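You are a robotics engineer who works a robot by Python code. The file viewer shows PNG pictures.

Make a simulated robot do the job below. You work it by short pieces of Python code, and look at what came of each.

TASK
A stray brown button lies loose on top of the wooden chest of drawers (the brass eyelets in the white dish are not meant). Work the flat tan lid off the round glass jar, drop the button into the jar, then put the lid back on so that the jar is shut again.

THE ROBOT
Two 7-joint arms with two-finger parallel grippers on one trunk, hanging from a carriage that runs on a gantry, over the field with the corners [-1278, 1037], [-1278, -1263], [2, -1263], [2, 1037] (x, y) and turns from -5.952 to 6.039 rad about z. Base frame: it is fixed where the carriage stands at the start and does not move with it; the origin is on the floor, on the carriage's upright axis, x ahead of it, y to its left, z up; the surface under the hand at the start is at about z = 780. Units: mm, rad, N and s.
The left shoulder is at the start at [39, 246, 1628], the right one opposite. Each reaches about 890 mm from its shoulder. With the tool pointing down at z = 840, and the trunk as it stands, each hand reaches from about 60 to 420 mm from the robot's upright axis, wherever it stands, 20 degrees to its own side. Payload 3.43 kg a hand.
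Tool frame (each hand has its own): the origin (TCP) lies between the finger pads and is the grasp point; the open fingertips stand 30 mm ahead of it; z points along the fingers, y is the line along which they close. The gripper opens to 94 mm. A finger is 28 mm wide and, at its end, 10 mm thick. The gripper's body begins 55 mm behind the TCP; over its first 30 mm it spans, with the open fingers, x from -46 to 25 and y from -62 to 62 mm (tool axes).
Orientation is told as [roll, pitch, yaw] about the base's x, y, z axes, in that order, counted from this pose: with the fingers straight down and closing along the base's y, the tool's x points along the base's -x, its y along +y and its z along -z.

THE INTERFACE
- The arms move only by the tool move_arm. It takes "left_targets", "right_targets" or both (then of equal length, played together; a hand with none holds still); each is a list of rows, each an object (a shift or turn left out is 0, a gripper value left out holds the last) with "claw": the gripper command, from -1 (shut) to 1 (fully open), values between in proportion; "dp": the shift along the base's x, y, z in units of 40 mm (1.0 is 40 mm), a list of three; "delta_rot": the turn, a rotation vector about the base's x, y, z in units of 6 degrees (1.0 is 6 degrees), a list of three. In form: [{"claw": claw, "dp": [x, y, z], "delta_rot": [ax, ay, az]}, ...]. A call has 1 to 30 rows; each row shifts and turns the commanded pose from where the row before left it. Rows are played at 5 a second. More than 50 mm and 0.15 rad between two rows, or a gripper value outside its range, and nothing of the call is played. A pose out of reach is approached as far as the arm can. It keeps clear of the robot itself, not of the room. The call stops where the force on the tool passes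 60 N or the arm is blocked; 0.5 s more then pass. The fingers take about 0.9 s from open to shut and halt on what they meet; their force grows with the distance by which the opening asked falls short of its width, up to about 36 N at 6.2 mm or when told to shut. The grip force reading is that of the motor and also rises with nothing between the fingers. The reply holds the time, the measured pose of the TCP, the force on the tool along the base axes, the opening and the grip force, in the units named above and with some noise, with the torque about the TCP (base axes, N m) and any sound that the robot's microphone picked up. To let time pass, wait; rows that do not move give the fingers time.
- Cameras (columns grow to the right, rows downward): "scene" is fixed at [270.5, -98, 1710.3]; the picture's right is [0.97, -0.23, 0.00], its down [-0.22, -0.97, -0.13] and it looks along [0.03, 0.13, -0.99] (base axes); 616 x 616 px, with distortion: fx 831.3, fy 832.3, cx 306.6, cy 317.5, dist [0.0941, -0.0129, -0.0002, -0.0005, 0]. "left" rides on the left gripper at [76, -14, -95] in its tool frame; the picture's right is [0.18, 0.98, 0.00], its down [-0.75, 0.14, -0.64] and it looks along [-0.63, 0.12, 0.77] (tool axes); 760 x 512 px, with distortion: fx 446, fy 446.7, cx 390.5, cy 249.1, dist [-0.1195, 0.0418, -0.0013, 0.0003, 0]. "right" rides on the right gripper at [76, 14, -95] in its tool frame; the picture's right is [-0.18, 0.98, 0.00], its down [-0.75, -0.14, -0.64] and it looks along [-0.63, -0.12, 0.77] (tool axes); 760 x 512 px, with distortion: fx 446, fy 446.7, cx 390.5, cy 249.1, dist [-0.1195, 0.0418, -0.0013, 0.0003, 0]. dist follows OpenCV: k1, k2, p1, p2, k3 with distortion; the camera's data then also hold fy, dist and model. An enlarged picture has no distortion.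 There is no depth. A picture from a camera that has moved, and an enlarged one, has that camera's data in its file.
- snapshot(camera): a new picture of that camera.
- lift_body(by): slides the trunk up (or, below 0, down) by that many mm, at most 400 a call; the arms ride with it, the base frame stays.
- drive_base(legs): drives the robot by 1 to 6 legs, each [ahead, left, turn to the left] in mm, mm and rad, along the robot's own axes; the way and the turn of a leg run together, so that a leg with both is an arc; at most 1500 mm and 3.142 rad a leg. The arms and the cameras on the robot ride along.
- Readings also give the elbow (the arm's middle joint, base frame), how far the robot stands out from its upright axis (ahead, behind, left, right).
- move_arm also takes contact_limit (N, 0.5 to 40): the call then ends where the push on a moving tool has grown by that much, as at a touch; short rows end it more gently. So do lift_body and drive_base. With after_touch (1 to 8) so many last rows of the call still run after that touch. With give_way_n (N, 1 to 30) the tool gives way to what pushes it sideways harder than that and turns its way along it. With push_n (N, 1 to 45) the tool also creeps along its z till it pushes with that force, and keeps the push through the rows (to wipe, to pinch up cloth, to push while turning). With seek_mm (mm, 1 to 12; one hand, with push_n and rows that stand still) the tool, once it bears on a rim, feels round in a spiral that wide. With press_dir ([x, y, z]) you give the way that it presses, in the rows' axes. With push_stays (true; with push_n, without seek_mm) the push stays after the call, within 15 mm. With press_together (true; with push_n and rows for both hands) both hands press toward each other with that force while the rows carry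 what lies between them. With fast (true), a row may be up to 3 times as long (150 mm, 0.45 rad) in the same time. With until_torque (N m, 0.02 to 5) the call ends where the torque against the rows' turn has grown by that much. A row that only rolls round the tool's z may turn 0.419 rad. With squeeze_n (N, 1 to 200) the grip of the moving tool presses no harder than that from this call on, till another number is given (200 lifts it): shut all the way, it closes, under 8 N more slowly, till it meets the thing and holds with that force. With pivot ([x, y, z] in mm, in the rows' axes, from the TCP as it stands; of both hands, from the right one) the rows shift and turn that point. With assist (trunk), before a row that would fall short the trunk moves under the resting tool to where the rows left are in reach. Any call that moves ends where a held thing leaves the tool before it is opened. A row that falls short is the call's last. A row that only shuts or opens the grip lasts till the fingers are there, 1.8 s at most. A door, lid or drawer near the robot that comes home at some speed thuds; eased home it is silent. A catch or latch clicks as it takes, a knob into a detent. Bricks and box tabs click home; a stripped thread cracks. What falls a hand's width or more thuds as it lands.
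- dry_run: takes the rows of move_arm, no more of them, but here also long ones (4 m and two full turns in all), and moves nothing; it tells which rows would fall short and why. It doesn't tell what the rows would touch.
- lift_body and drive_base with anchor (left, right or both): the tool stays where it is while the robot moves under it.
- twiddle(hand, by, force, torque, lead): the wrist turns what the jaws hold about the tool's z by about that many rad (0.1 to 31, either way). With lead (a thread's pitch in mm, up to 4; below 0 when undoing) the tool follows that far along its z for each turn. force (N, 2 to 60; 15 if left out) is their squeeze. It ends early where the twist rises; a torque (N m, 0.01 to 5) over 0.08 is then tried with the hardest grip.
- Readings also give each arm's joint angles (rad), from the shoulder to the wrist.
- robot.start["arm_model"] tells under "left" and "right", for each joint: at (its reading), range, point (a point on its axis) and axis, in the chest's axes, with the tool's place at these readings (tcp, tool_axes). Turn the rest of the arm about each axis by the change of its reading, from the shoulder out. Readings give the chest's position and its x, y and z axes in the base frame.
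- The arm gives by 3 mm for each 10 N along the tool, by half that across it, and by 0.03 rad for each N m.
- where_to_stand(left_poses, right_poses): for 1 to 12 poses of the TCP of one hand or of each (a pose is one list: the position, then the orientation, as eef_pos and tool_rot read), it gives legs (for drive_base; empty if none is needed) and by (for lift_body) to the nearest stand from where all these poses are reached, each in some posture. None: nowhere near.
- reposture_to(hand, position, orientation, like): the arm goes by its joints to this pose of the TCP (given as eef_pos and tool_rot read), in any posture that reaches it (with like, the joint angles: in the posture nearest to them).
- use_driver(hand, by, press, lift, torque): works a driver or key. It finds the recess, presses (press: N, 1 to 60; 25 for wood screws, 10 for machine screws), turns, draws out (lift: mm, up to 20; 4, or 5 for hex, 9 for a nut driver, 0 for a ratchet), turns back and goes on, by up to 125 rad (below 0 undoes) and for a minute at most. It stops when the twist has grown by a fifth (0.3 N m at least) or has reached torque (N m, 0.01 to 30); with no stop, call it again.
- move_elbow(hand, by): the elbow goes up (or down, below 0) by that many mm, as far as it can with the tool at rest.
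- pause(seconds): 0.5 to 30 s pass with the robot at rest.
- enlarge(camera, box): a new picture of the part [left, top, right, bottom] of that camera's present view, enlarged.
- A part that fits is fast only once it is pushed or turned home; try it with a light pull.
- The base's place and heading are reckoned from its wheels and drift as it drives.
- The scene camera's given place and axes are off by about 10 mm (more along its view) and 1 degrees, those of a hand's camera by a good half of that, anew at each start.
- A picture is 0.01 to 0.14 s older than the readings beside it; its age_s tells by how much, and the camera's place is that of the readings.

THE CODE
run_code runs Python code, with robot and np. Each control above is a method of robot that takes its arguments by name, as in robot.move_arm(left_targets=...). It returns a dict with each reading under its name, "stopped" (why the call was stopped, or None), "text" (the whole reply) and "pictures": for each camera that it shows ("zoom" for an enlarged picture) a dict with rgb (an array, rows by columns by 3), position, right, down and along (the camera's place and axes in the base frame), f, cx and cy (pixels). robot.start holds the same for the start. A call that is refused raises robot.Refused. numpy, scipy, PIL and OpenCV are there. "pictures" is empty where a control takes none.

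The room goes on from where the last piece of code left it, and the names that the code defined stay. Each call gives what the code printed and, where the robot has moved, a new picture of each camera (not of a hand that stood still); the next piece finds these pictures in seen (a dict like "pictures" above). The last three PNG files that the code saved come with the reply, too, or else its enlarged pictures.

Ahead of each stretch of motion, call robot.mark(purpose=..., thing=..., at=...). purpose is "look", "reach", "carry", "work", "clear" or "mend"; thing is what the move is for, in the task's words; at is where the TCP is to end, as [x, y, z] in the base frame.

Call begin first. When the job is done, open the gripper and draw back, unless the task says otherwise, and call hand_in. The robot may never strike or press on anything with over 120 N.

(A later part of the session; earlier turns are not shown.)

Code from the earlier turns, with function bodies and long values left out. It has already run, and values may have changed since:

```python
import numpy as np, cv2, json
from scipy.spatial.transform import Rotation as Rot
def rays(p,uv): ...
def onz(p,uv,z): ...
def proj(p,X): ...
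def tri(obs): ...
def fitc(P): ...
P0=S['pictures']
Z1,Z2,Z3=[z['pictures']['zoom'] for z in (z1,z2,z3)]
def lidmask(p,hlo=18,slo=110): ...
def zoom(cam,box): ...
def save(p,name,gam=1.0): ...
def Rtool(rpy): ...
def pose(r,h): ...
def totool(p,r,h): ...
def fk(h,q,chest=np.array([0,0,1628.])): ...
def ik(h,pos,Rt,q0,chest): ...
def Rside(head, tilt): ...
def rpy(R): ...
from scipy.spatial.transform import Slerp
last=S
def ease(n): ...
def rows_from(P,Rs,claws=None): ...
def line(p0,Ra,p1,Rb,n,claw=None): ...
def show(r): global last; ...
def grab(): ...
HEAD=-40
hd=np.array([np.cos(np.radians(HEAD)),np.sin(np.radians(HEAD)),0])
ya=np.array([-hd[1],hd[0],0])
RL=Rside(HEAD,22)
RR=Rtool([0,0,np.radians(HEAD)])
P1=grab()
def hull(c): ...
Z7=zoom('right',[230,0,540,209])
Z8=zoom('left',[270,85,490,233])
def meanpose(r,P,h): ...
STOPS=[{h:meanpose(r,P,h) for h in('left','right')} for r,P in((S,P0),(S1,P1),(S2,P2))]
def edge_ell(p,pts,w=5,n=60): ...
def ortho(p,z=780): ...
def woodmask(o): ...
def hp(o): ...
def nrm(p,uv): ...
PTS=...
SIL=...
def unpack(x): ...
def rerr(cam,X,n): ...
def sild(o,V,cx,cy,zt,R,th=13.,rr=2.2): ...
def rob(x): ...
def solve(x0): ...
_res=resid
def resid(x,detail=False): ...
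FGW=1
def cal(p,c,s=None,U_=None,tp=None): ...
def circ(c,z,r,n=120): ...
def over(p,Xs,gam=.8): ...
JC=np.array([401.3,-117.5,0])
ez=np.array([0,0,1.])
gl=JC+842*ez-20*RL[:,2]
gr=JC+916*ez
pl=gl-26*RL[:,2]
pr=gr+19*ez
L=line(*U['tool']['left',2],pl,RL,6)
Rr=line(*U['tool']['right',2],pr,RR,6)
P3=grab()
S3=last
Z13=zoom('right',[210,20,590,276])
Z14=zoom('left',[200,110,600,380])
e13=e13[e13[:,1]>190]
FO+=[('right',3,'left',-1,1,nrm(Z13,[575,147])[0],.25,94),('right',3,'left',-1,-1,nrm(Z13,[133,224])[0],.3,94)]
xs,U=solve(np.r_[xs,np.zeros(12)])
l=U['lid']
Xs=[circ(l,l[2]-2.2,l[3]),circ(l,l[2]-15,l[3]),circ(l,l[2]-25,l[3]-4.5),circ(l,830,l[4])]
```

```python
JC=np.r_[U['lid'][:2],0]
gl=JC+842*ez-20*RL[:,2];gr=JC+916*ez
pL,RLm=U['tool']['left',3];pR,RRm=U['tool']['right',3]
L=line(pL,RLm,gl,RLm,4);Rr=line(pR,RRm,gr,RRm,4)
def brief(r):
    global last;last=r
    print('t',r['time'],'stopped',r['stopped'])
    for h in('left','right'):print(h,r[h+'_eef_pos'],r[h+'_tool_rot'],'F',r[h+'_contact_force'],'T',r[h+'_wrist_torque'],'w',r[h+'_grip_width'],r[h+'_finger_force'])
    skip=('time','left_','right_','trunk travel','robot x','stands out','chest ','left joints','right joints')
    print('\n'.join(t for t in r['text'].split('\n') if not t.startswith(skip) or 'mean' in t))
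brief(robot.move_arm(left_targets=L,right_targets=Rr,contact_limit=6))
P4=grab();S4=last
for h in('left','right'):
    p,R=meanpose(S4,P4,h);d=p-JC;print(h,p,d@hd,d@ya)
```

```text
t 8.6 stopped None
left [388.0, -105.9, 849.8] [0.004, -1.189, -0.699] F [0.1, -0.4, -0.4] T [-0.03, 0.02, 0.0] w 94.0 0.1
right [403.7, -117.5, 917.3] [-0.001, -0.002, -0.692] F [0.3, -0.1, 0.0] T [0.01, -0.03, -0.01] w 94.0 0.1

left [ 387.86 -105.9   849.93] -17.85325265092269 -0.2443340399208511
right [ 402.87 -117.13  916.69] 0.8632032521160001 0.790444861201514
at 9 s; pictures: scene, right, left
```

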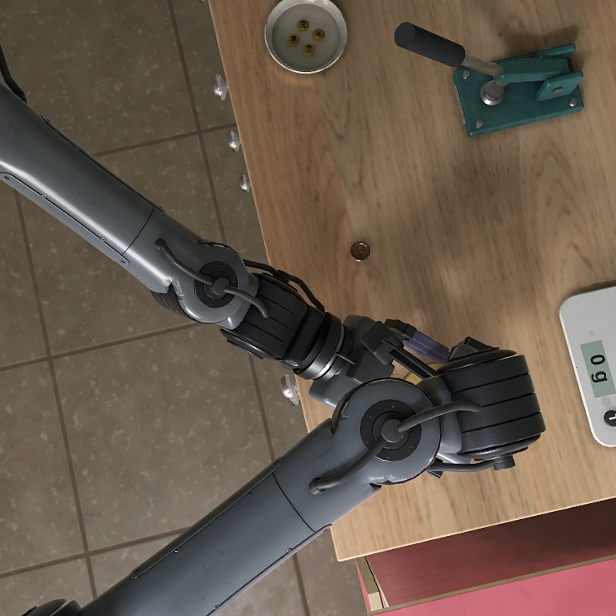

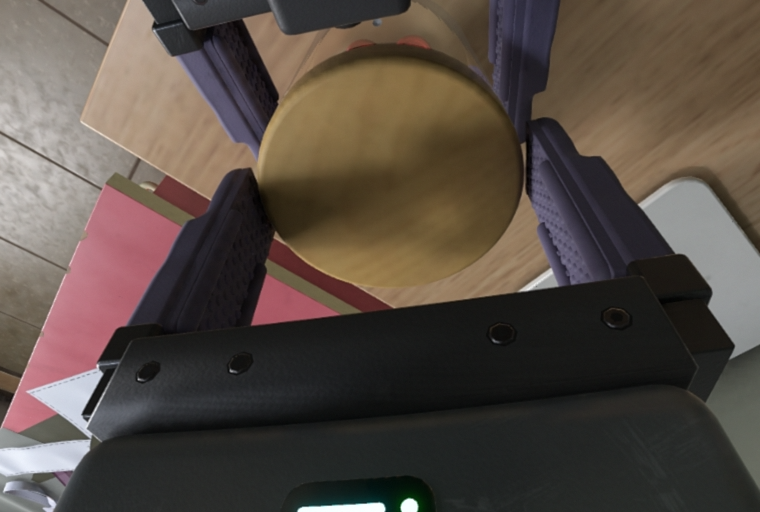

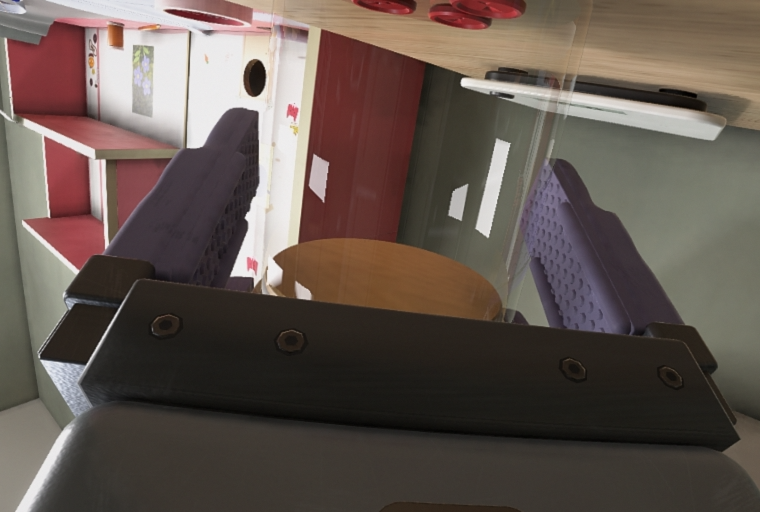

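```python
brief(robot.move_arm(left_targets=[{'claw':-1}],right_targets=[{'claw':-1}]))
P5=grab();S5=last
Z15=zoom('right',[200,30,600,300])
for h in('left','right'):
    p,R=meanpose(S5,P5,h);d=p-JC;print(h,p,d@hd,d@ya)
```

```text
t 9.8 stopped None
left [386.9, -105.6, 849.8] [-0.001, -1.189, -0.692] F [-1.4, 2.5, 1.2] T [-0.07, -0.01, 0.07] w 87.9 35.8
right [403.6, -117.5, 917.4] [-0.001, -0.004, -0.693] F [-1.4, -0.9, 3.5] T [0.05, 0.08, -0.02] w 88.4 35.6
left_mean force: [-1.19, 1.71, 1.12]
right_mean force: [-0.13, -0.83, 1.66]
left [ 386.38 -105.13  849.8 ] -19.479442057324473 -0.6070725889456302
right [ 402.82 -117.03  916.99] 0.76054991516399 0.8449224965279972
at 10 s; pictures: scene, right, left, 050_zoom.png
```

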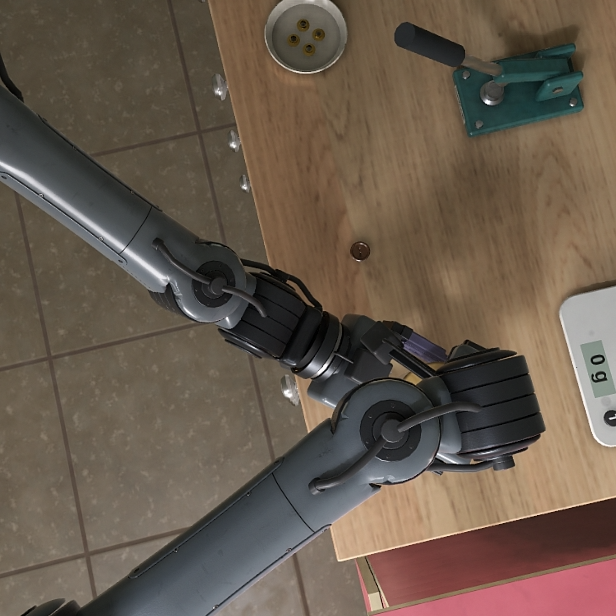

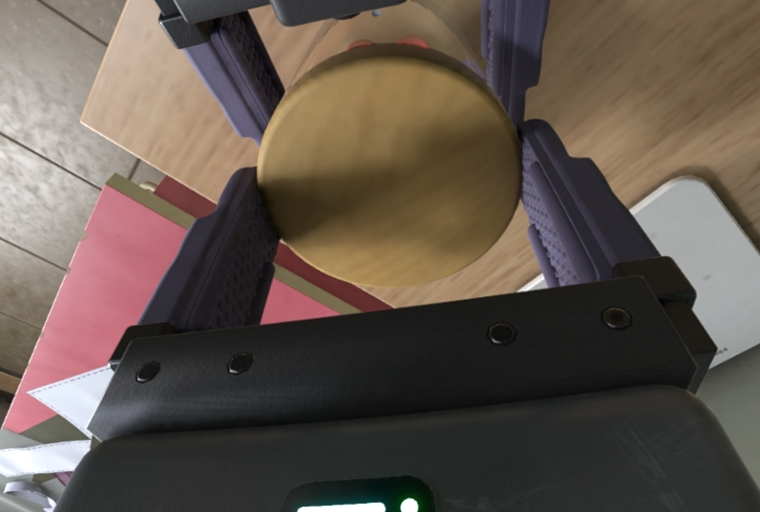

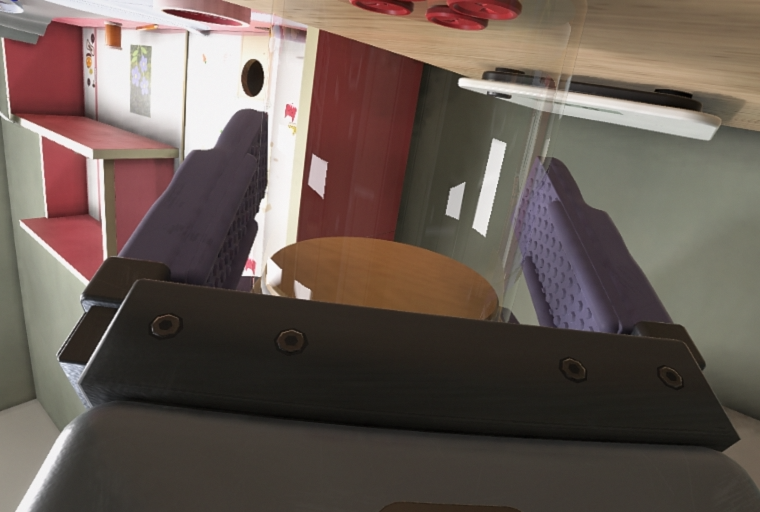

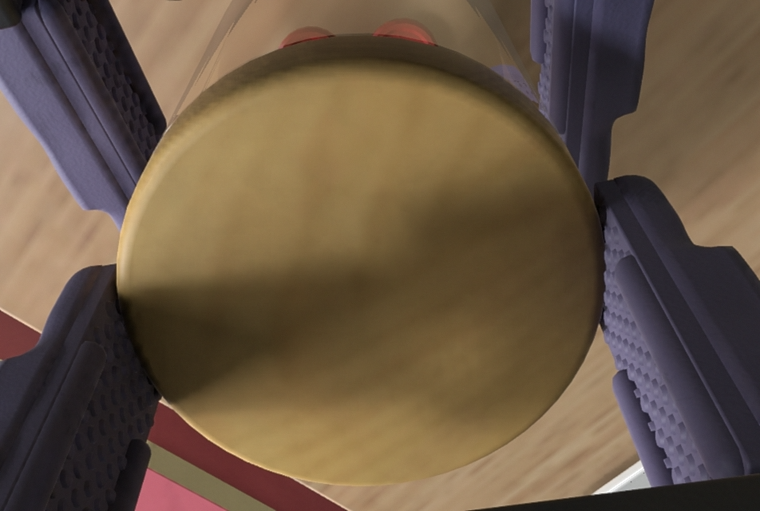

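```python
robot.mark(purpose='work',thing='flat tan lid (work it off the jar)',at=(JC+945*ez).tolist())
def row(d=(0,0,0),rot=(0,0,0),claw=None):
    r={'dp':(np.array(d,float)/40).tolist(),'delta_rot':(np.array(rot,float)/6).tolist()}
    if claw is not None:r['claw']=float(claw)
    return r
brief(robot.move_arm(right_targets=[row((0,0,1.6),(0,0,1.0))]*5))
P6=grab();S6=last
for h in('left','right'):
    p,R=meanpose(S6,P6,h);d=p-JC;print(h,p,d@hd,d@ya)
```

```text
t 11.1 stopped None
left [388.6, -105.5, 849.2] [-0.002, -1.189, -0.692] F [-1.7, 1.3, 0.1] T [-0.08, 0.0, 0.01] w 87.5 34.2
right [401.4, -117.2, 924.4] [0.0, 0.0, -0.608] F [-0.1, 0.7, 0.7] T [-0.04, 0.0, -0.01] w 88.4 36.2
heard: pop
left [ 387.55 -104.88  849.26] -18.74317820953909 0.3330134194881319
right [ 401.78 -117.38  924.42] 0.18928176948969988 -0.09389146442102907
at 11 s; pictures: scene, right
```

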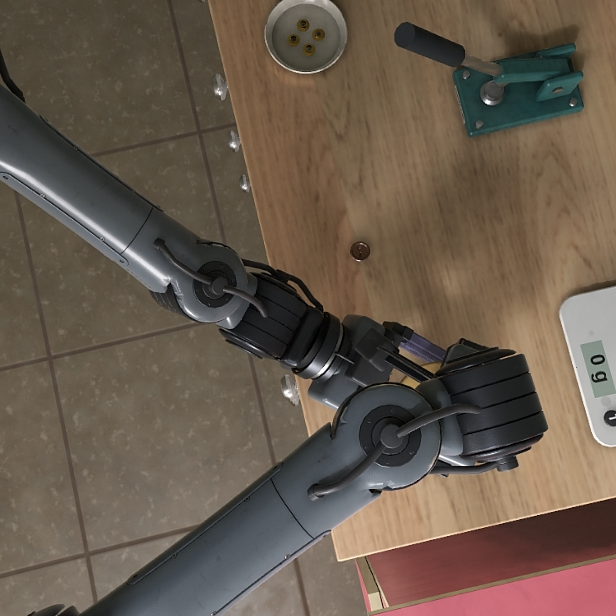

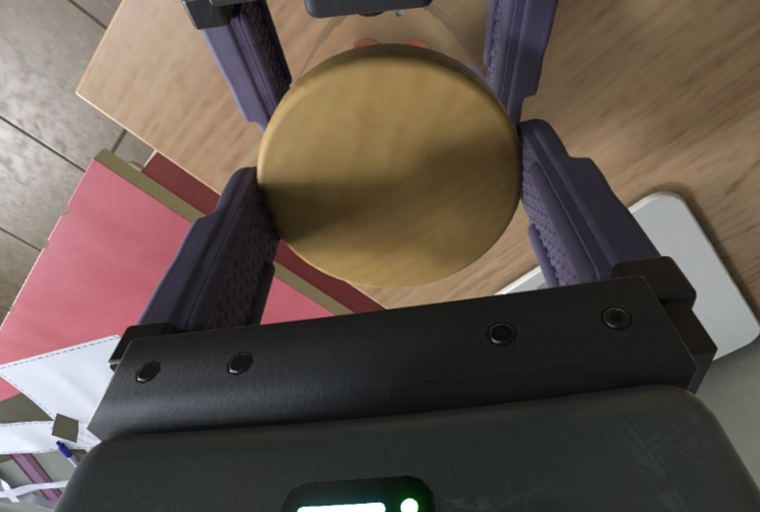

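```python
def bez(C,s):
    C=np.array(C,float);n=len(C)-1
    from math import comb
    return sum(np.outer(comb(n,k)*s**k*(1-s)**(n-k),C[k]) for k in range(n+1))
print('desk corner',tri([(cal(P1['right'],'right',1),[194,91]),(cal(P4['right'],'right',tp=meanpose(S4,P4,'right')),[106,184])]))
print('hutch foot',tri([(cal(P1['right'],'right',1),[383,241]),(cal(P0['right'],'right',0),[310,160])]))
print('handle',tri([(cal(P0['scene'],'scene'),[464,57]),(cal(P0['left'],'left',0),[570,46])]),[onz(cal(P0['scene'],'scene'),[405,35],z) for z in(950,1000,1050)])
pR,RRm=meanpose(S6,P6,'right');HOLD=np.array([400,-300,965.])
n=10;Pp=bez([pR,pR+60*ez,pR+50*ez,HOLD+[0,60,0],HOLD],ease(n));print(Pp)
Rs=[Rot.from_rotvec([0,0,-np.radians(5)*min(1,i/3)]).as_matrix()@RRm for i in range(n+1)]
Rr=rows_from(Pp,Rs);L=[row() for i in range(n)];L[4]=row(claw=1)
robot.mark(purpose='carry',thing='flat tan lid (hold it clear of the jar mouth)',at=HOLD.tolist())
brief(robot.move_arm(left_targets=L,right_targets=Rr))
P7=grab();S7=last
Z16=zoom('scene',[370,340,510,480]);Z17=zoom('right',[200,30,600,300])
```

```text
desk corner (array([ 290.29, -332.64,  733.08]), [array([-0.1, -0.1]), array([0.2, 0.1])])
hutch foot (array([ 595.39, -360.26,  743.32]), [array([0.1, 0.1]), array([-0. , -0.1])])
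handle (array([483.63, 183.64, 996.38]), [array([-0.1,  0.2]), array([0.3, 0.3])]) [array([[447.81, 236.09, 950.  ]]), array([[ 436.45,  214.51, 1000.  ]]), array([[ 425.09,  192.93, 1050.  ]])]
[[ 401.78 -117.38  924.42]
 [ 401.78 -117.45  936.04]
 [ 401.76 -118.55  950.2 ]
 [ 401.7  -123.51  961.97]
 [ 401.52 -136.29  968.82]
 [ 401.22 -159.45  970.85]
 [ 400.84 -191.86  969.77]
 [ 400.45 -228.31  967.66]
 [ 400.17 -261.68  965.96]
 [ 400.03 -286.28  965.15]
 [ 400.   -300.    965.  ]]
t 13.6 stopped None
left [388.8, -106.0, 850.6] [-0.002, -1.189, -0.692] F [0.4, 0.7, 0.3] T [0.02, 0.0, -0.01] w 94.1 0.1
right [399.2, -301.3, 965.6] [0.002, 0.0, -0.696] F [0.4, -0.7, 0.7] T [-0.04, -0.02, -0.05] w 88.4 36.6
at 14 s; pictures: scene, right, left, 061_zoom.png, 062_zoom.png
```

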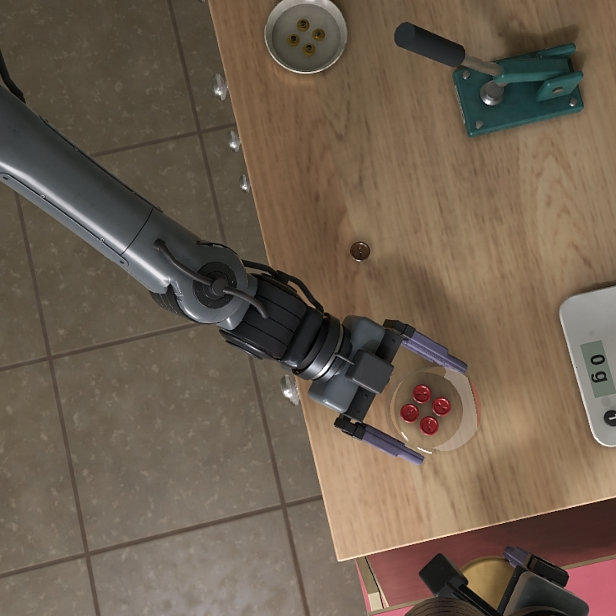

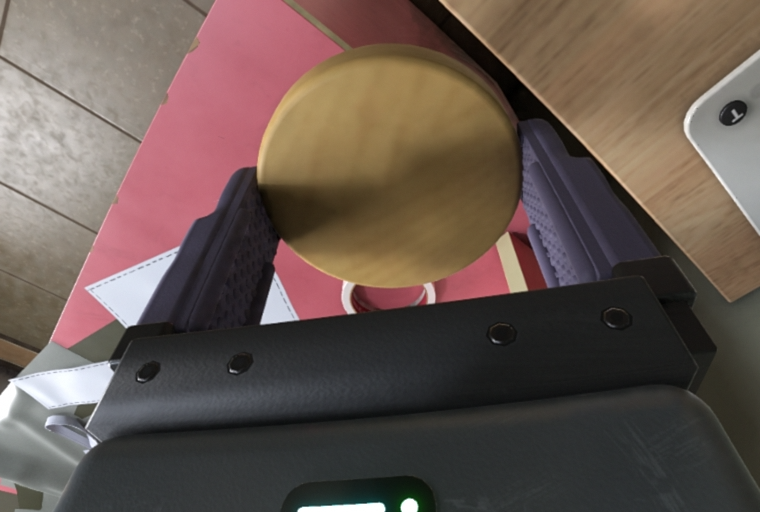

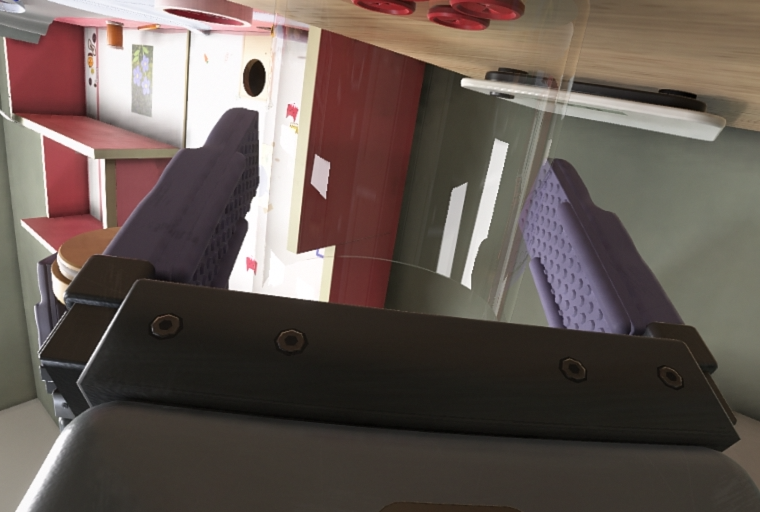

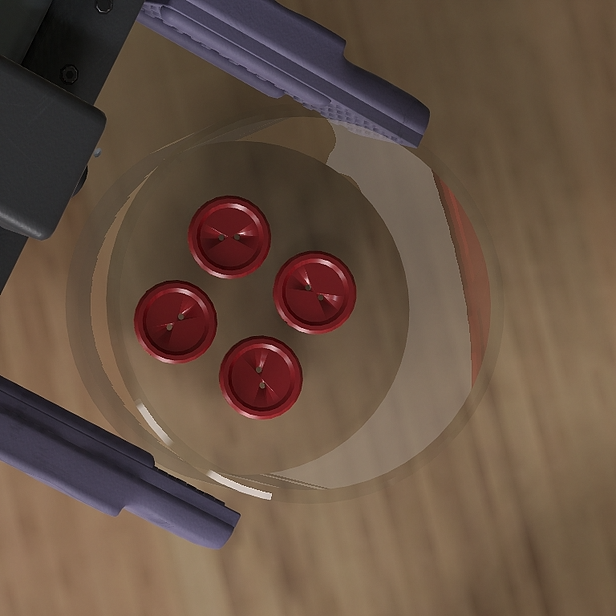

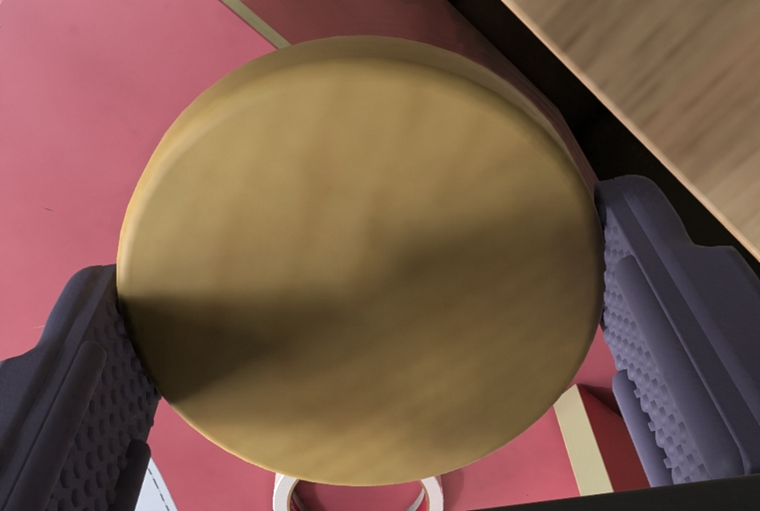

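```python
B=onz(cal(Z2,'scene'),[309,316],781.5)[0];print(B)
pL,RLm=meanpose(S7,P7,'left');zt_=RLm[:,2];RB=Rtool([0,0,np.radians(HEAD)])
n=14;s=ease(n);pb=np.r_[B[:2],845.]
Pp=bez([pL,pL-60*zt_,pL-120*zt_,pL-150*zt_,pb+[-15,0,45],pb],s)
u=np.clip((np.arange(n+1)-2)/(n-2.),0,1);u=0.5*u+0.5*(3*u**2-2*u**3)
Rs=Slerp([0,1],Rot.from_matrix([RLm,RB]))(u).as_matrix()
fp=np.array([[x,y,z] for x in(-14,14) for y in(-47,47) for z in np.arange(-40,31,5)])
fq=fp*[1,22/47,1]
for p,R in zip(Pp,Rs):
    X=p+fp@R.T;X2=p+fq@R.T;print(p,round(np.hypot(*(X-JC)[:,:2].T).min()-44.5,1),round(np.hypot(*(X2-JC)[:,:2].T).min()-44.5,1),round(X[:,2].min()),round((p+R@[77,-14,-100])[2]))
cl=[None]*n;cl[6]=-0.04
L=rows_from(Pp,Rs,cl)
print(robot.dry_run(left_targets=L)['text'])
```

```text
[375.28  72.16 781.5 ]
[ 387.44 -105.63  849.87] 2.2 -22.8 826 816
[380.08 -99.48 853.73] 2.2 -22.8 829 820
[369.22 -90.36 859.43] 3.1 -20.9 835 825
[355.91 -78.91 866.46] 9.5 -10.0 841 840
[341.73 -65.68 874.11] 20.5 6.1 847 858
[328.83 -50.93 881.44] 34.1 23.8 853 877
[319.61 -34.6  887.4 ] 47.3 40.6 857 897
[316.08 -16.52 890.99] 58.5 55.5 859 916
[319.18   3.05 891.38] 67.8 68.9 859 931
[328.23  23.08 888.21] 76.5 81.8 855 942
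[340.95  41.69 881.66] 85.6 94.6 849 949
[354.18  56.7  872.54] 94.5 106.3 840 951
[365.04  66.55 862.21] 101.5 115.1 831 950
[371.99  71.17 852.41] 105.5 119.9 822 948
[375.28  72.16 845.  ] 107.0 121.7 815 945
every row is in reach
at 14 s; pictures: scene
```

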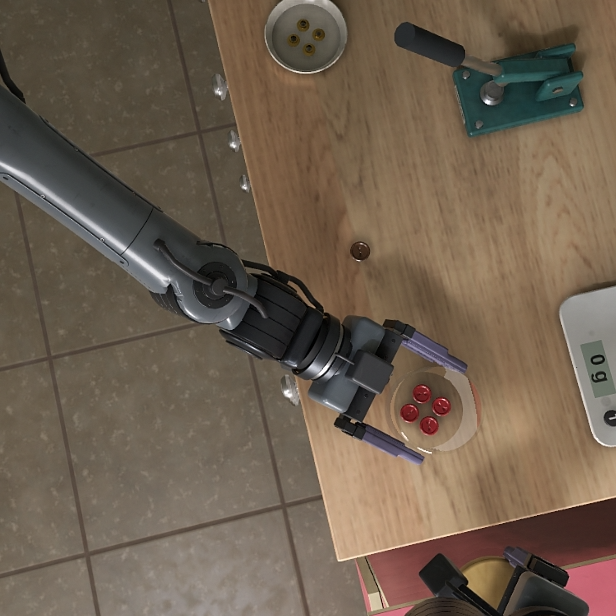

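```python
robot.mark(purpose='reach',thing='stray brown button',at=[float(B[0]),float(B[1]),810])
brief(robot.move_arm(left_targets=L))
P8=grab();S8=last;print(S8['chest position'])
Z18=zoom('scene',[370,340,510,480]);Z19=zoom('left',[270,70,530,245])
save(Z18,'a.png',.8);save(Z19,'b.png',.8)
```

```text
t 16.8 stopped None
left [375.8, 70.9, 844.2] [-0.004, -0.001, -0.698] F [0.5, 0.0, 0.1] T [0.02, -0.02, 0.01] w 44.6 0.0
right [399.1, -301.0, 965.6] [0.002, -0.001, -0.696] F [0.0, 0.1, -0.9] T [0.0, -0.01, -0.01] w 88.4 35.8

[-1.3, 0.5, 1487.9]
at 17 s; pictures: scene, left, a.png, b.png
```

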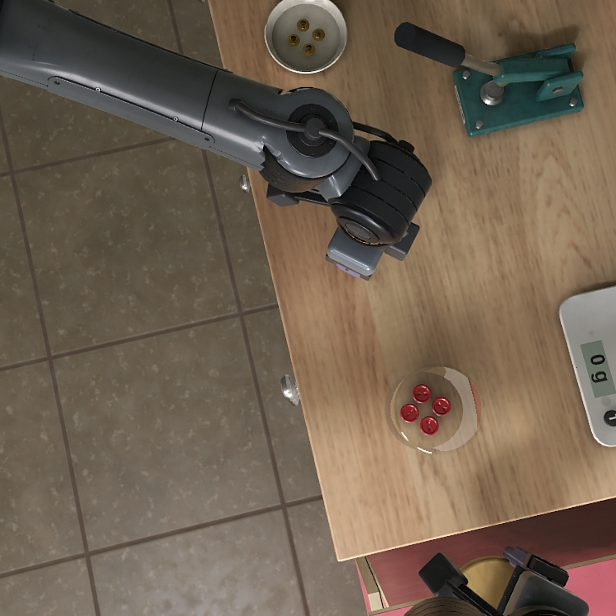

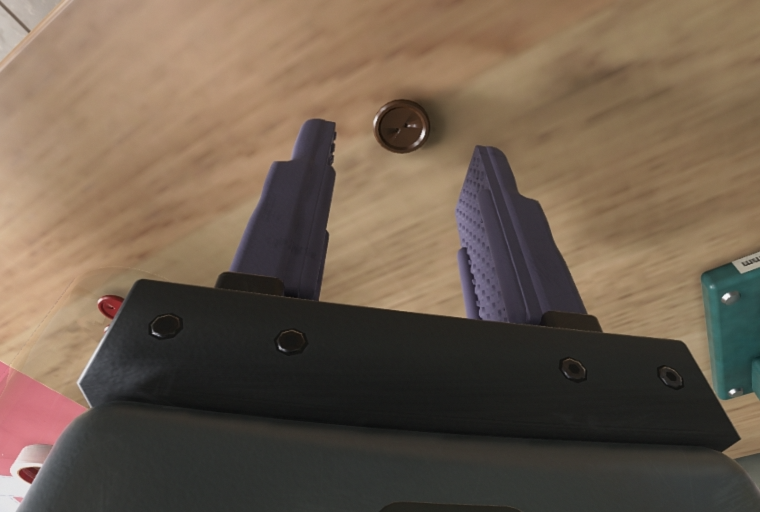

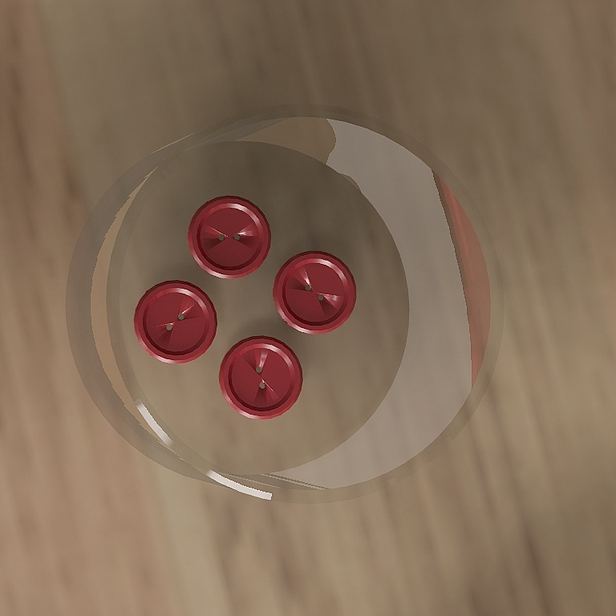

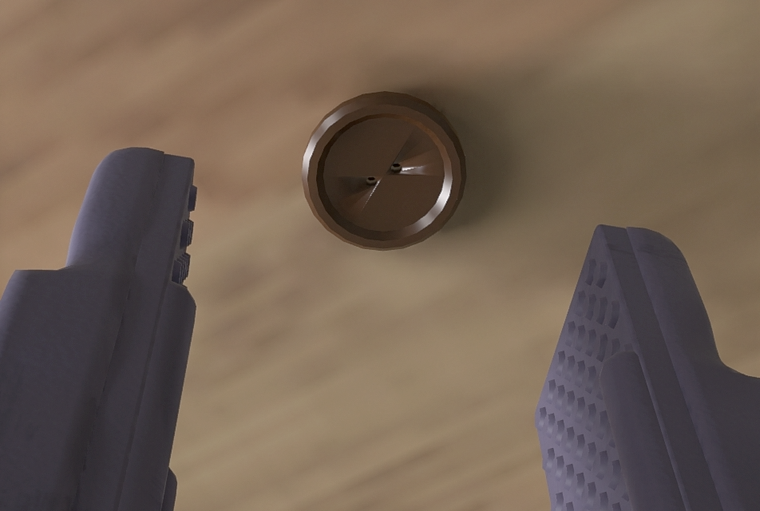

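```python
tp=meanpose(S8,P8,'left');print(tp[0],rpy(tp[1])*1000)
c19=cal(Z19,'left',tp=tp);cs=cal(Z2,'scene')
print(tri([(c19,[384,171]),(cs,[309,316])]))
print(tri([(c19,[395,167]),(cs,[307,305])]),tri([(c19,[371,180]),(cs,[311,325])]))
ol=[[302.5,168],[466,172],[384,91.5],[386,250],[326,116],[442,115],[326,226],[442,227]]
for z in(778,780,782,784):print(z,np.array(fitc(onz(c19,ol,z))),np.array(fitc(onz(cs,[[247.5,316],[370.5,316],[309,255],[309,377]],z))))
print('press screw',tri([(cal(P8['left'],'left',tp=tp),[729,297]),(cal(P0['left'],'left',0),[472.5,43]),(cal(P8['scene'],'scene'),[479.5,125])]))
t19=cal(Z19,'left',tp=(np.zeros(3),np.eye(3)));print(onz(t19,[[194,158],[598,225],[534,413]],30))
```

```text
[374.44  71.56 844.3 ] [  -3.78    1.11 -698.51]
(array([375.49,  72.57, 778.87]), [array([0.6, 0.3]), array([-0.3,  0.4])])
(array([375.45,  74.45, 779.79]), [array([1.2, 0.6]), array([-0.6,  0.8])]) (array([375.29,  70.59, 780.05]), [array([0.8, 0.4]), array([-0.4,  0.6])])
778 [376.23  72.13  11.79   0.15] [375.67  72.8   11.52   0.05]
780 [375.4   72.56  11.65   0.15] [375.45  72.44  11.49   0.05]
782 [374.56  72.99  11.51   0.14] [375.23  72.08  11.47   0.05]
784 [373.72  73.42  11.37   0.14] [375.01  71.72  11.44   0.05]
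press screw (array([540.45, 182.1 , 792.16]), [array([-0. , -0.1]), array([-1.3,  0.5]), array([-0.7, -0.7])])
[[ 13.93 -23.22  30.  ]
 [ 13.73  23.27  30.  ]
 [-13.23  23.    30.  ]]
at 17 s; pictures: none, as the robot has not moved
```

```python
B=np.array([375.4,72.5,780])
L=line(tp[0],tp[1],np.r_[B[:2],812],RB,6)+[row((0,0,-0.8))]*8
brief(robot.move_arm(left_targets=L,contact_limit=2))
P9=grab();S9=last;tp=meanpose(S9,P9,'left');print(tp[0],rpy(tp[1])*1000)
Z20=zoom('left',[270,70,530,245])
```

```text
t 20.0 stopped stopped in row 12 (left hand): the force on the tool changed by as much as was asked; the commanded pose now lies on the row's line, as far along as the tool got
left [377.8, 73.6, 810.6] [-0.002, -0.001, -0.698] F [-1.0, -0.2, 0.5] T [0.02, 0.0, 0.03] w 44.6 0.1
right [399.2, -301.0, 965.6] [0.002, -0.001, -0.696] F [0.9, -1.4, -0.7] T [-0.02, 0.0, 0.0] w 88.4 36.9
stopped in row 12 (left hand): the force on the tool changed by as much as was asked; the commanded pose now lies on the row's line, as far along as the tool got
[377.92  73.85 810.3 ] [  -2.75    0.69 -698.03]
at 20 s; pictures: scene, left, 077_zoom.png
```

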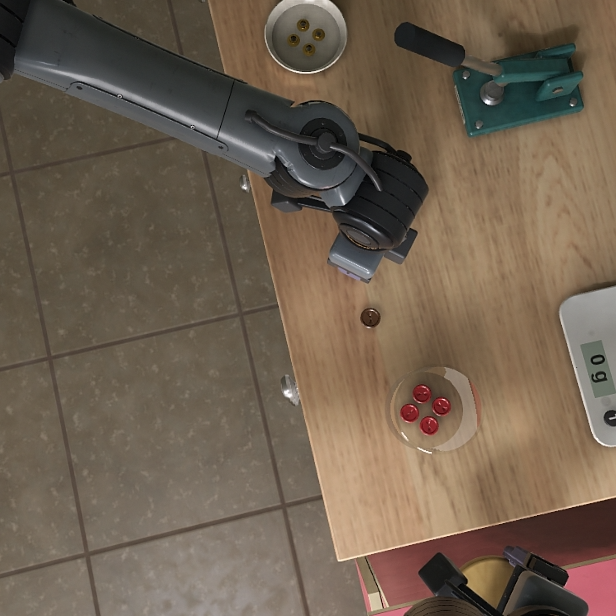

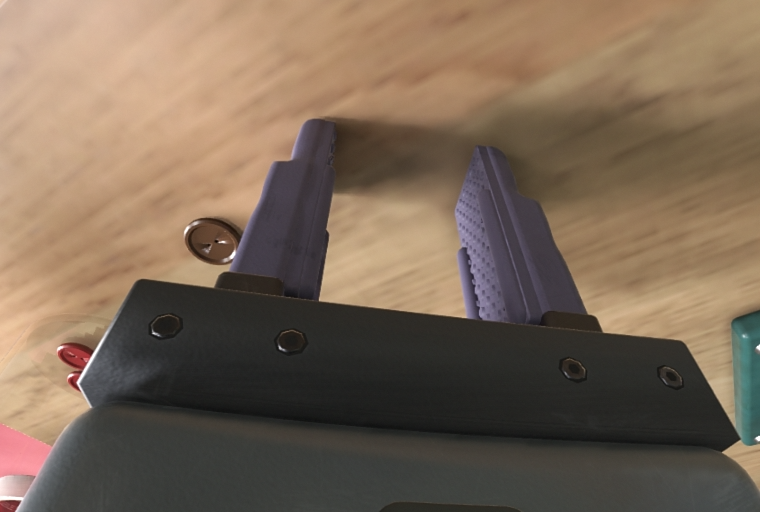

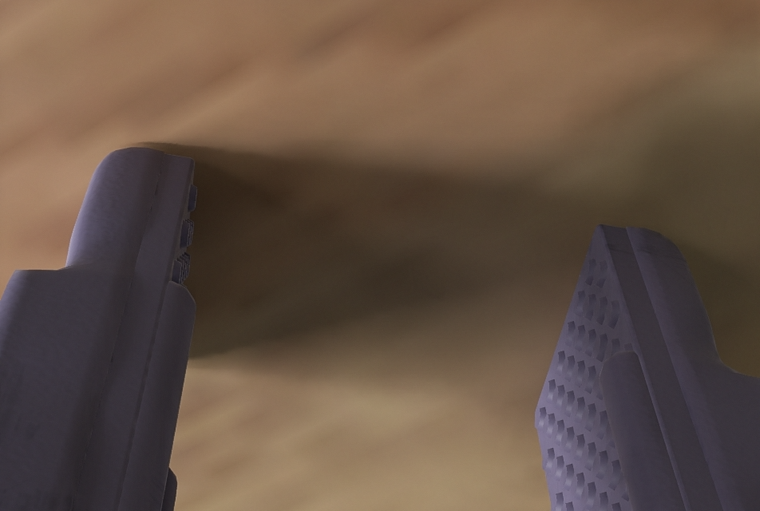

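```python
Z21=zoom('scene',[320,267,420,367]);Z22=zoom('left',[140,190,300,298]);Z23=zoom('scene',[370,340,510,480])
print(S9['text'])
save(Z21,'a.png',.8);save(Z22,'b.png',.8);save(Z23,'c.png',.8)
print(onz(cal(P9['scene'],'scene'),[370.5,317],780.5),onz(cal(P9['left'],'left',tp=tp),[213,241],780.5))
```

```text
time: 20.0
left_eef_pos: [377.8, 73.6, 810.6]
left_tool_rot: [-0.002, -0.001, -0.698]
left_contact_force: [-1.0, -0.2, 0.5]
left_wrist_torque: [0.02, 0.0, 0.03]
left_grip_width: 44.6
left_finger_force: 0.1
left_joint angles: [0.096, 0.033, -0.527, 1.155, -0.227, -1.215, 0.038]
left_elbow: [99.4, 239.1, 1152.3]
right_eef_pos: [399.2, -301.0, 965.6]
right_tool_rot: [0.002, -0.001, -0.696]
right_contact_force: [0.9, -1.4, -0.7]
right_wrist_torque: [-0.02, 0.0, 0.0]
right_grip_width: 88.4
right_finger_force: 36.9
right_joint angles: [-0.082, 0.026, 0.061, 1.758, 0.302, -1.679, 0.335]
right_elbow: [42.8, -258.3, 1147.1]
left joints allow a turn about the tool's z of: [5.236, -1.396]
trunk travel left (down, up): [-641.0, 140.0]
robot x, y, heading: [-3.7, -2.3, 0.003]
stands out: [450.0, 94.0, 316.0, 356.0]
chest position: [-1.2, 0.4, 1487.9]
chest axes: [[1.0, 0.0, -0.0001], [0.0, 1.0, 0.0], [0.0001, 0.0, 1.0]]
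stopped in row 12 (left hand): the force on the tool changed by as much as was asked; the commanded pose now lies on the row's line, as far along as the tool got
[[369.03  -3.84 780.5 ]] [[368.3   -4.96 780.5 ]]
at 20 s; pictures: a.png, b.png, c.png
```

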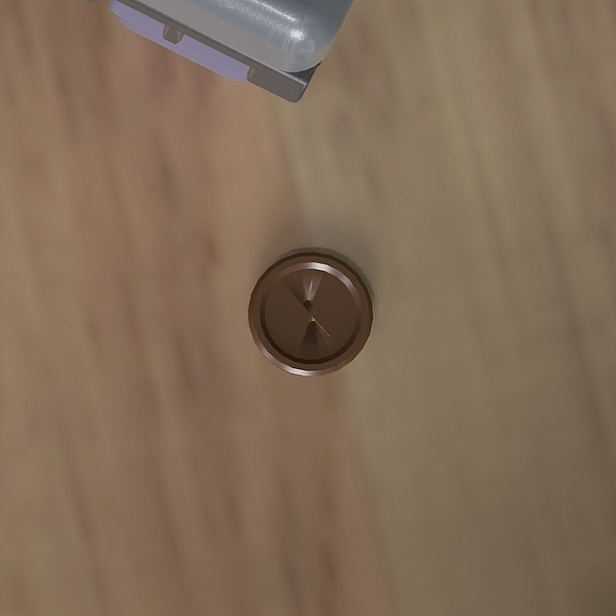

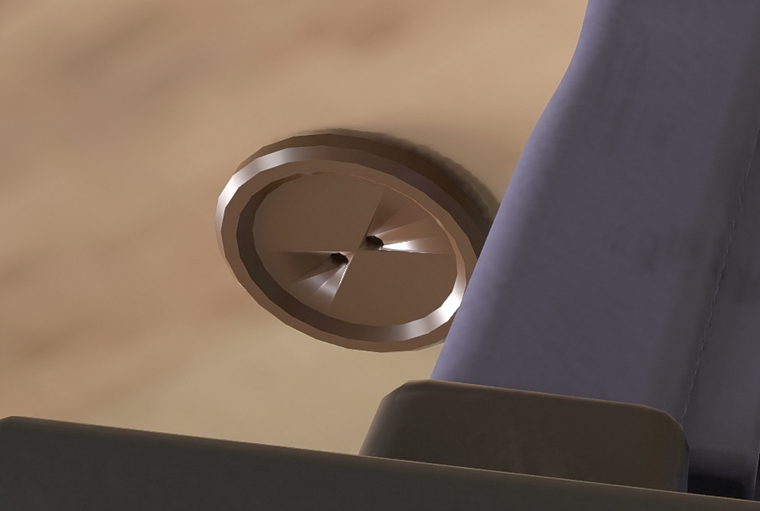

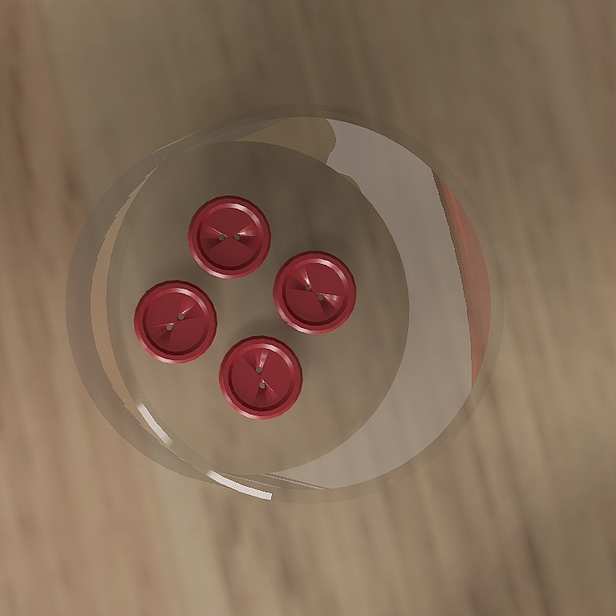

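```python
B=onz(cal(Z21,'scene'),[310.5,313.5],780.5)[0];print(B,tri([(cal(Z21,'scene'),[310.5,312]),(cal(Z22,'left',tp=tp),[356.5,250])]))
robot.mark(purpose='mend',thing='stray brown button (it has shifted)',at=[float(B[0]),float(B[1]),810])
p0=tp[0];p1=np.r_[B[:2],814.];n=8
Pp=bez([p0,p0+36*ez,p1+32*ez,p1],ease(n));print(Pp)
brief(robot.move_arm(left_targets=rows_from(Pp,[RB]*(n+1))))
P10=grab();S10=last;tp=meanpose(S10,P10,'left');print(tp[0],rpy(tp[1])*1000)
Z24=zoom('left',[270,70,530,245])
```

```text
[368.62  -4.83 780.5 ] (array([368.54,  -4.68, 781.6 ]), [array([-0.2,  0.1]), array([0.4, 0.2])])
[[377.92  73.85 810.3 ]
 [377.78  72.69 817.48]
 [377.05  66.47 826.86]
 [375.47  53.07 834.5 ]
 [373.27  34.51 837.65]
 [371.08  15.95 835.37]
 [369.49   2.55 828.72]
 [368.76  -3.67 820.39]
 [368.62  -4.83 814.  ]]
t 21.9 stopped None
left [366.7, -6.6, 814.5] [-0.002, -0.001, -0.698] F [0.5, -0.1, -0.5] T [0.0, 0.0, -0.01] w 44.6 0.0
right [399.2, -301.1, 965.7] [0.002, -0.001, -0.696] F [0.3, 0.0, 0.0] T [0.01, 0.02, -0.02] w 88.4 35.4

[366.4   -6.04 814.  ] [  -3.44    0.87 -698.22]
at 22 s; pictures: scene, left, 086_zoom.png
```

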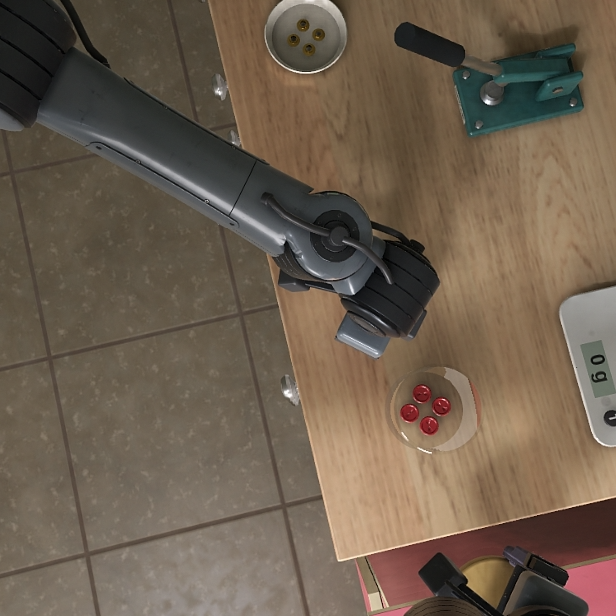

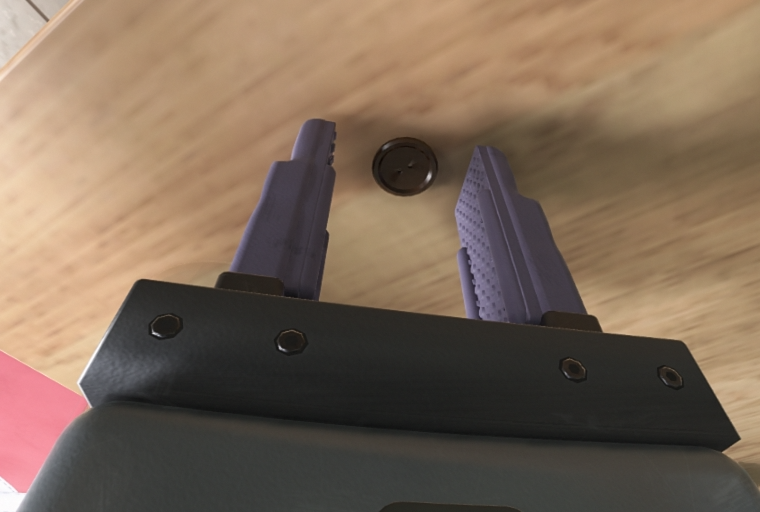

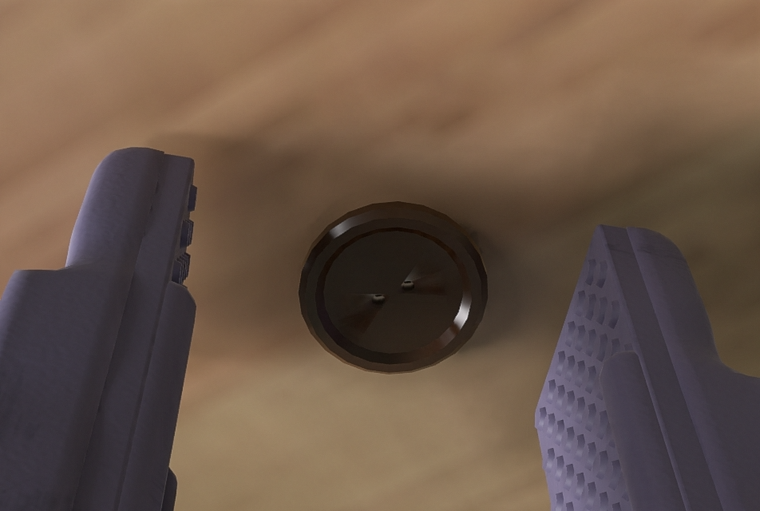

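```python
b=onz(cal(Z24,'left',tp=tp),[393,290],781.6)[0];d=b-tp[0];print(b,d)
d=np.r_[d[:2]*0.8,-3.7]
robot.mark(purpose='reach',thing='stray brown button',at=[float(B[0]),float(B[1]),810.4])
brief(robot.move_arm(left_targets=[row(d*.6),row(d*.4),row(claw=-1)],squeeze_n=14))
P11=grab();S11=last;tp=meanpose(S11,P11,'left');print(tp[0],rpy(tp[1])*1000)
Z25=zoom('left',[270,70,530,245])
```

```text
[367.61  -4.57 781.6 ] [  1.21   1.47 -32.4 ]
t 24.2 stopped None
left [369.0, -5.8, 810.2] [-0.003, -0.001, -0.697] F [-0.6, 0.3, 3.4] T [0.01, 0.04, -0.03] w 21.8 13.0
right [399.2, -301.0, 965.7] [0.002, -0.001, -0.696] F [-0.6, -0.2, -0.6] T [0.02, 0.0, 0.01] w 88.4 36.1

[368.14  -4.76 809.9 ] [  -2.1     0.24 -696.9 ]
at 24 s; pictures: scene, left, 092_zoom.png
```

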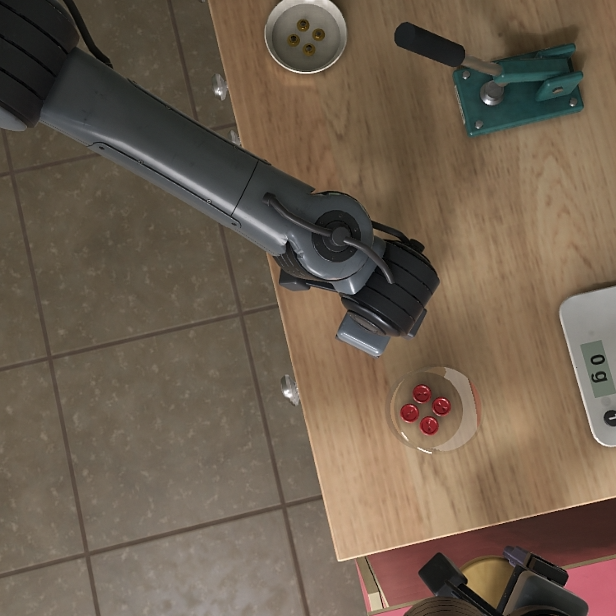

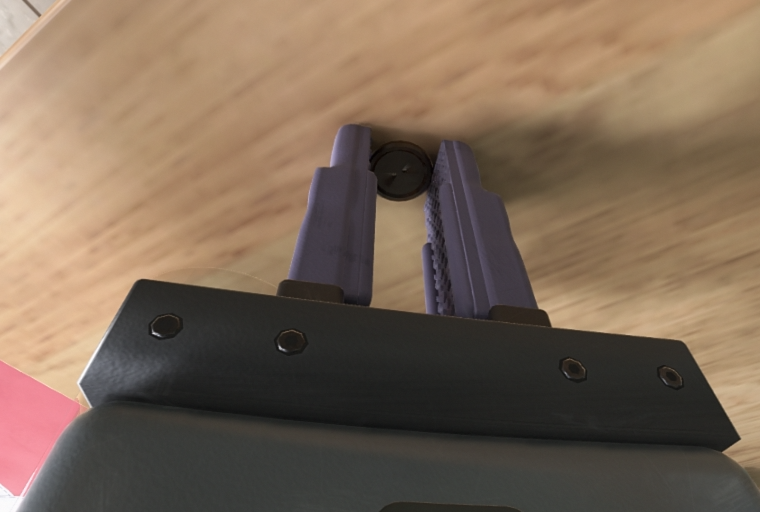

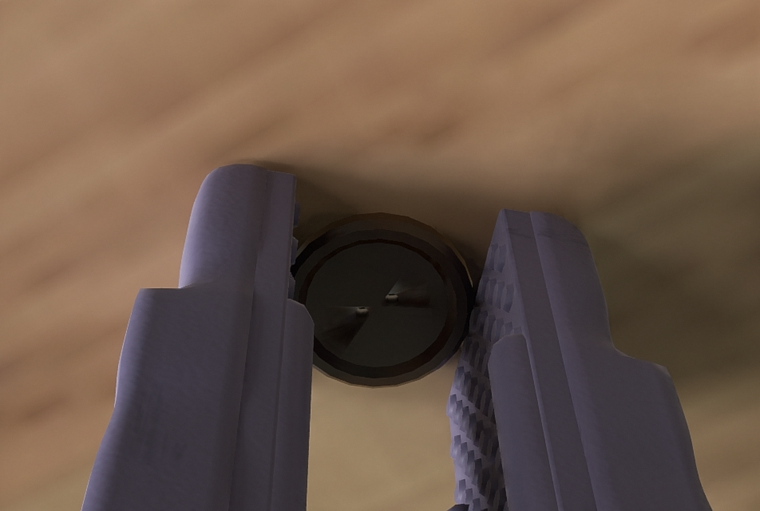

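```python
Z26=zoom('scene',[370,340,510,480]);cz=cal(Z26,'scene')
print(np.array(fitc(onz(cz,[[106.5,302],[503,305],[305,104],[305,504]],884))),np.array(fitc(onz(cz,[[119,302],[490.5,305],[310,117],[320,490]],884))))
JN=np.r_[fitc(onz(cz,[[119,302],[490.5,305],[310,117],[320,490]],884))[:2],0]
p0=tp[0];p1=JN+926*ez;n=11
Pp=bez([p0,p0+100*ez,p0+165*ez,p1+40*ez,p1],ease(n))
for p in Pp:print(p,round(np.hypot(*(p-JN)[:2])-44.5-30,1),round(p[2]-30-884,1))
save(over(cz,[circ(JN,884,44.5),circ(JN,884,41.5),circ(JN,780,44.5)]),'a.png')
robot.mark(purpose='carry',thing='stray brown button (into the jar)',at=(JN+875*ez).tolist())
brief(robot.move_arm(left_targets=rows_from(Pp,[RB]*(n+1))))
P12=grab();S12=last;tp=meanpose(S12,P12,'left');print(tp[0],rpy(tp[1])*1000)
Z27=zoom('left',[200,10,600,280]);save(over(cal(Z27,'left',tp=tp),[circ(JN,884,44.5,40),circ(JN,780,44.5,40)]),'b.png')
```

```text
[ 402.86 -118.7    44.8     0.07] [ 402.88 -118.64   41.91    0.  ]
[368.14  -4.76 809.9 ] 44.6 -104.1
[368.15  -4.8  828.21] 44.5 -85.8
[368.36  -5.48 854.72] 43.8 -59.3
[369.28  -8.51 884.57] 40.6 -29.4
[371.68 -16.35 912.75] 32.4 -1.2
[376.06 -30.74 935.04] 17.4 21.0
[382.3  -51.18 948.76] -4.0 34.8
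[389.39 -74.41 953.33] -28.3 39.3
[395.83 -95.54 950.2 ] -50.3 36.2
[ 400.32 -110.27  942.27] -65.7 28.3
[ 402.44 -117.23  933.08] -73.0 19.1
[ 402.88 -118.64  926.  ] -74.5 12.0
t 27.8 stopped None
left [402.7, -119.2, 925.1] [-0.003, -0.001, -0.697] F [0.4, -0.6, 0.0] T [0.01, 0.0, -0.03] w 21.8 13.2
right [399.2, -301.1, 965.7] [0.002, -0.001, -0.696] F [-0.3, 0.3, -0.2] T [0.01, 0.02, -0.01] w 88.4 35.9

[ 402.53 -118.91  925.51] [  -1.77   -0.29 -698.59]
at 28 s; pictures: scene, left, a.png, b.png
```

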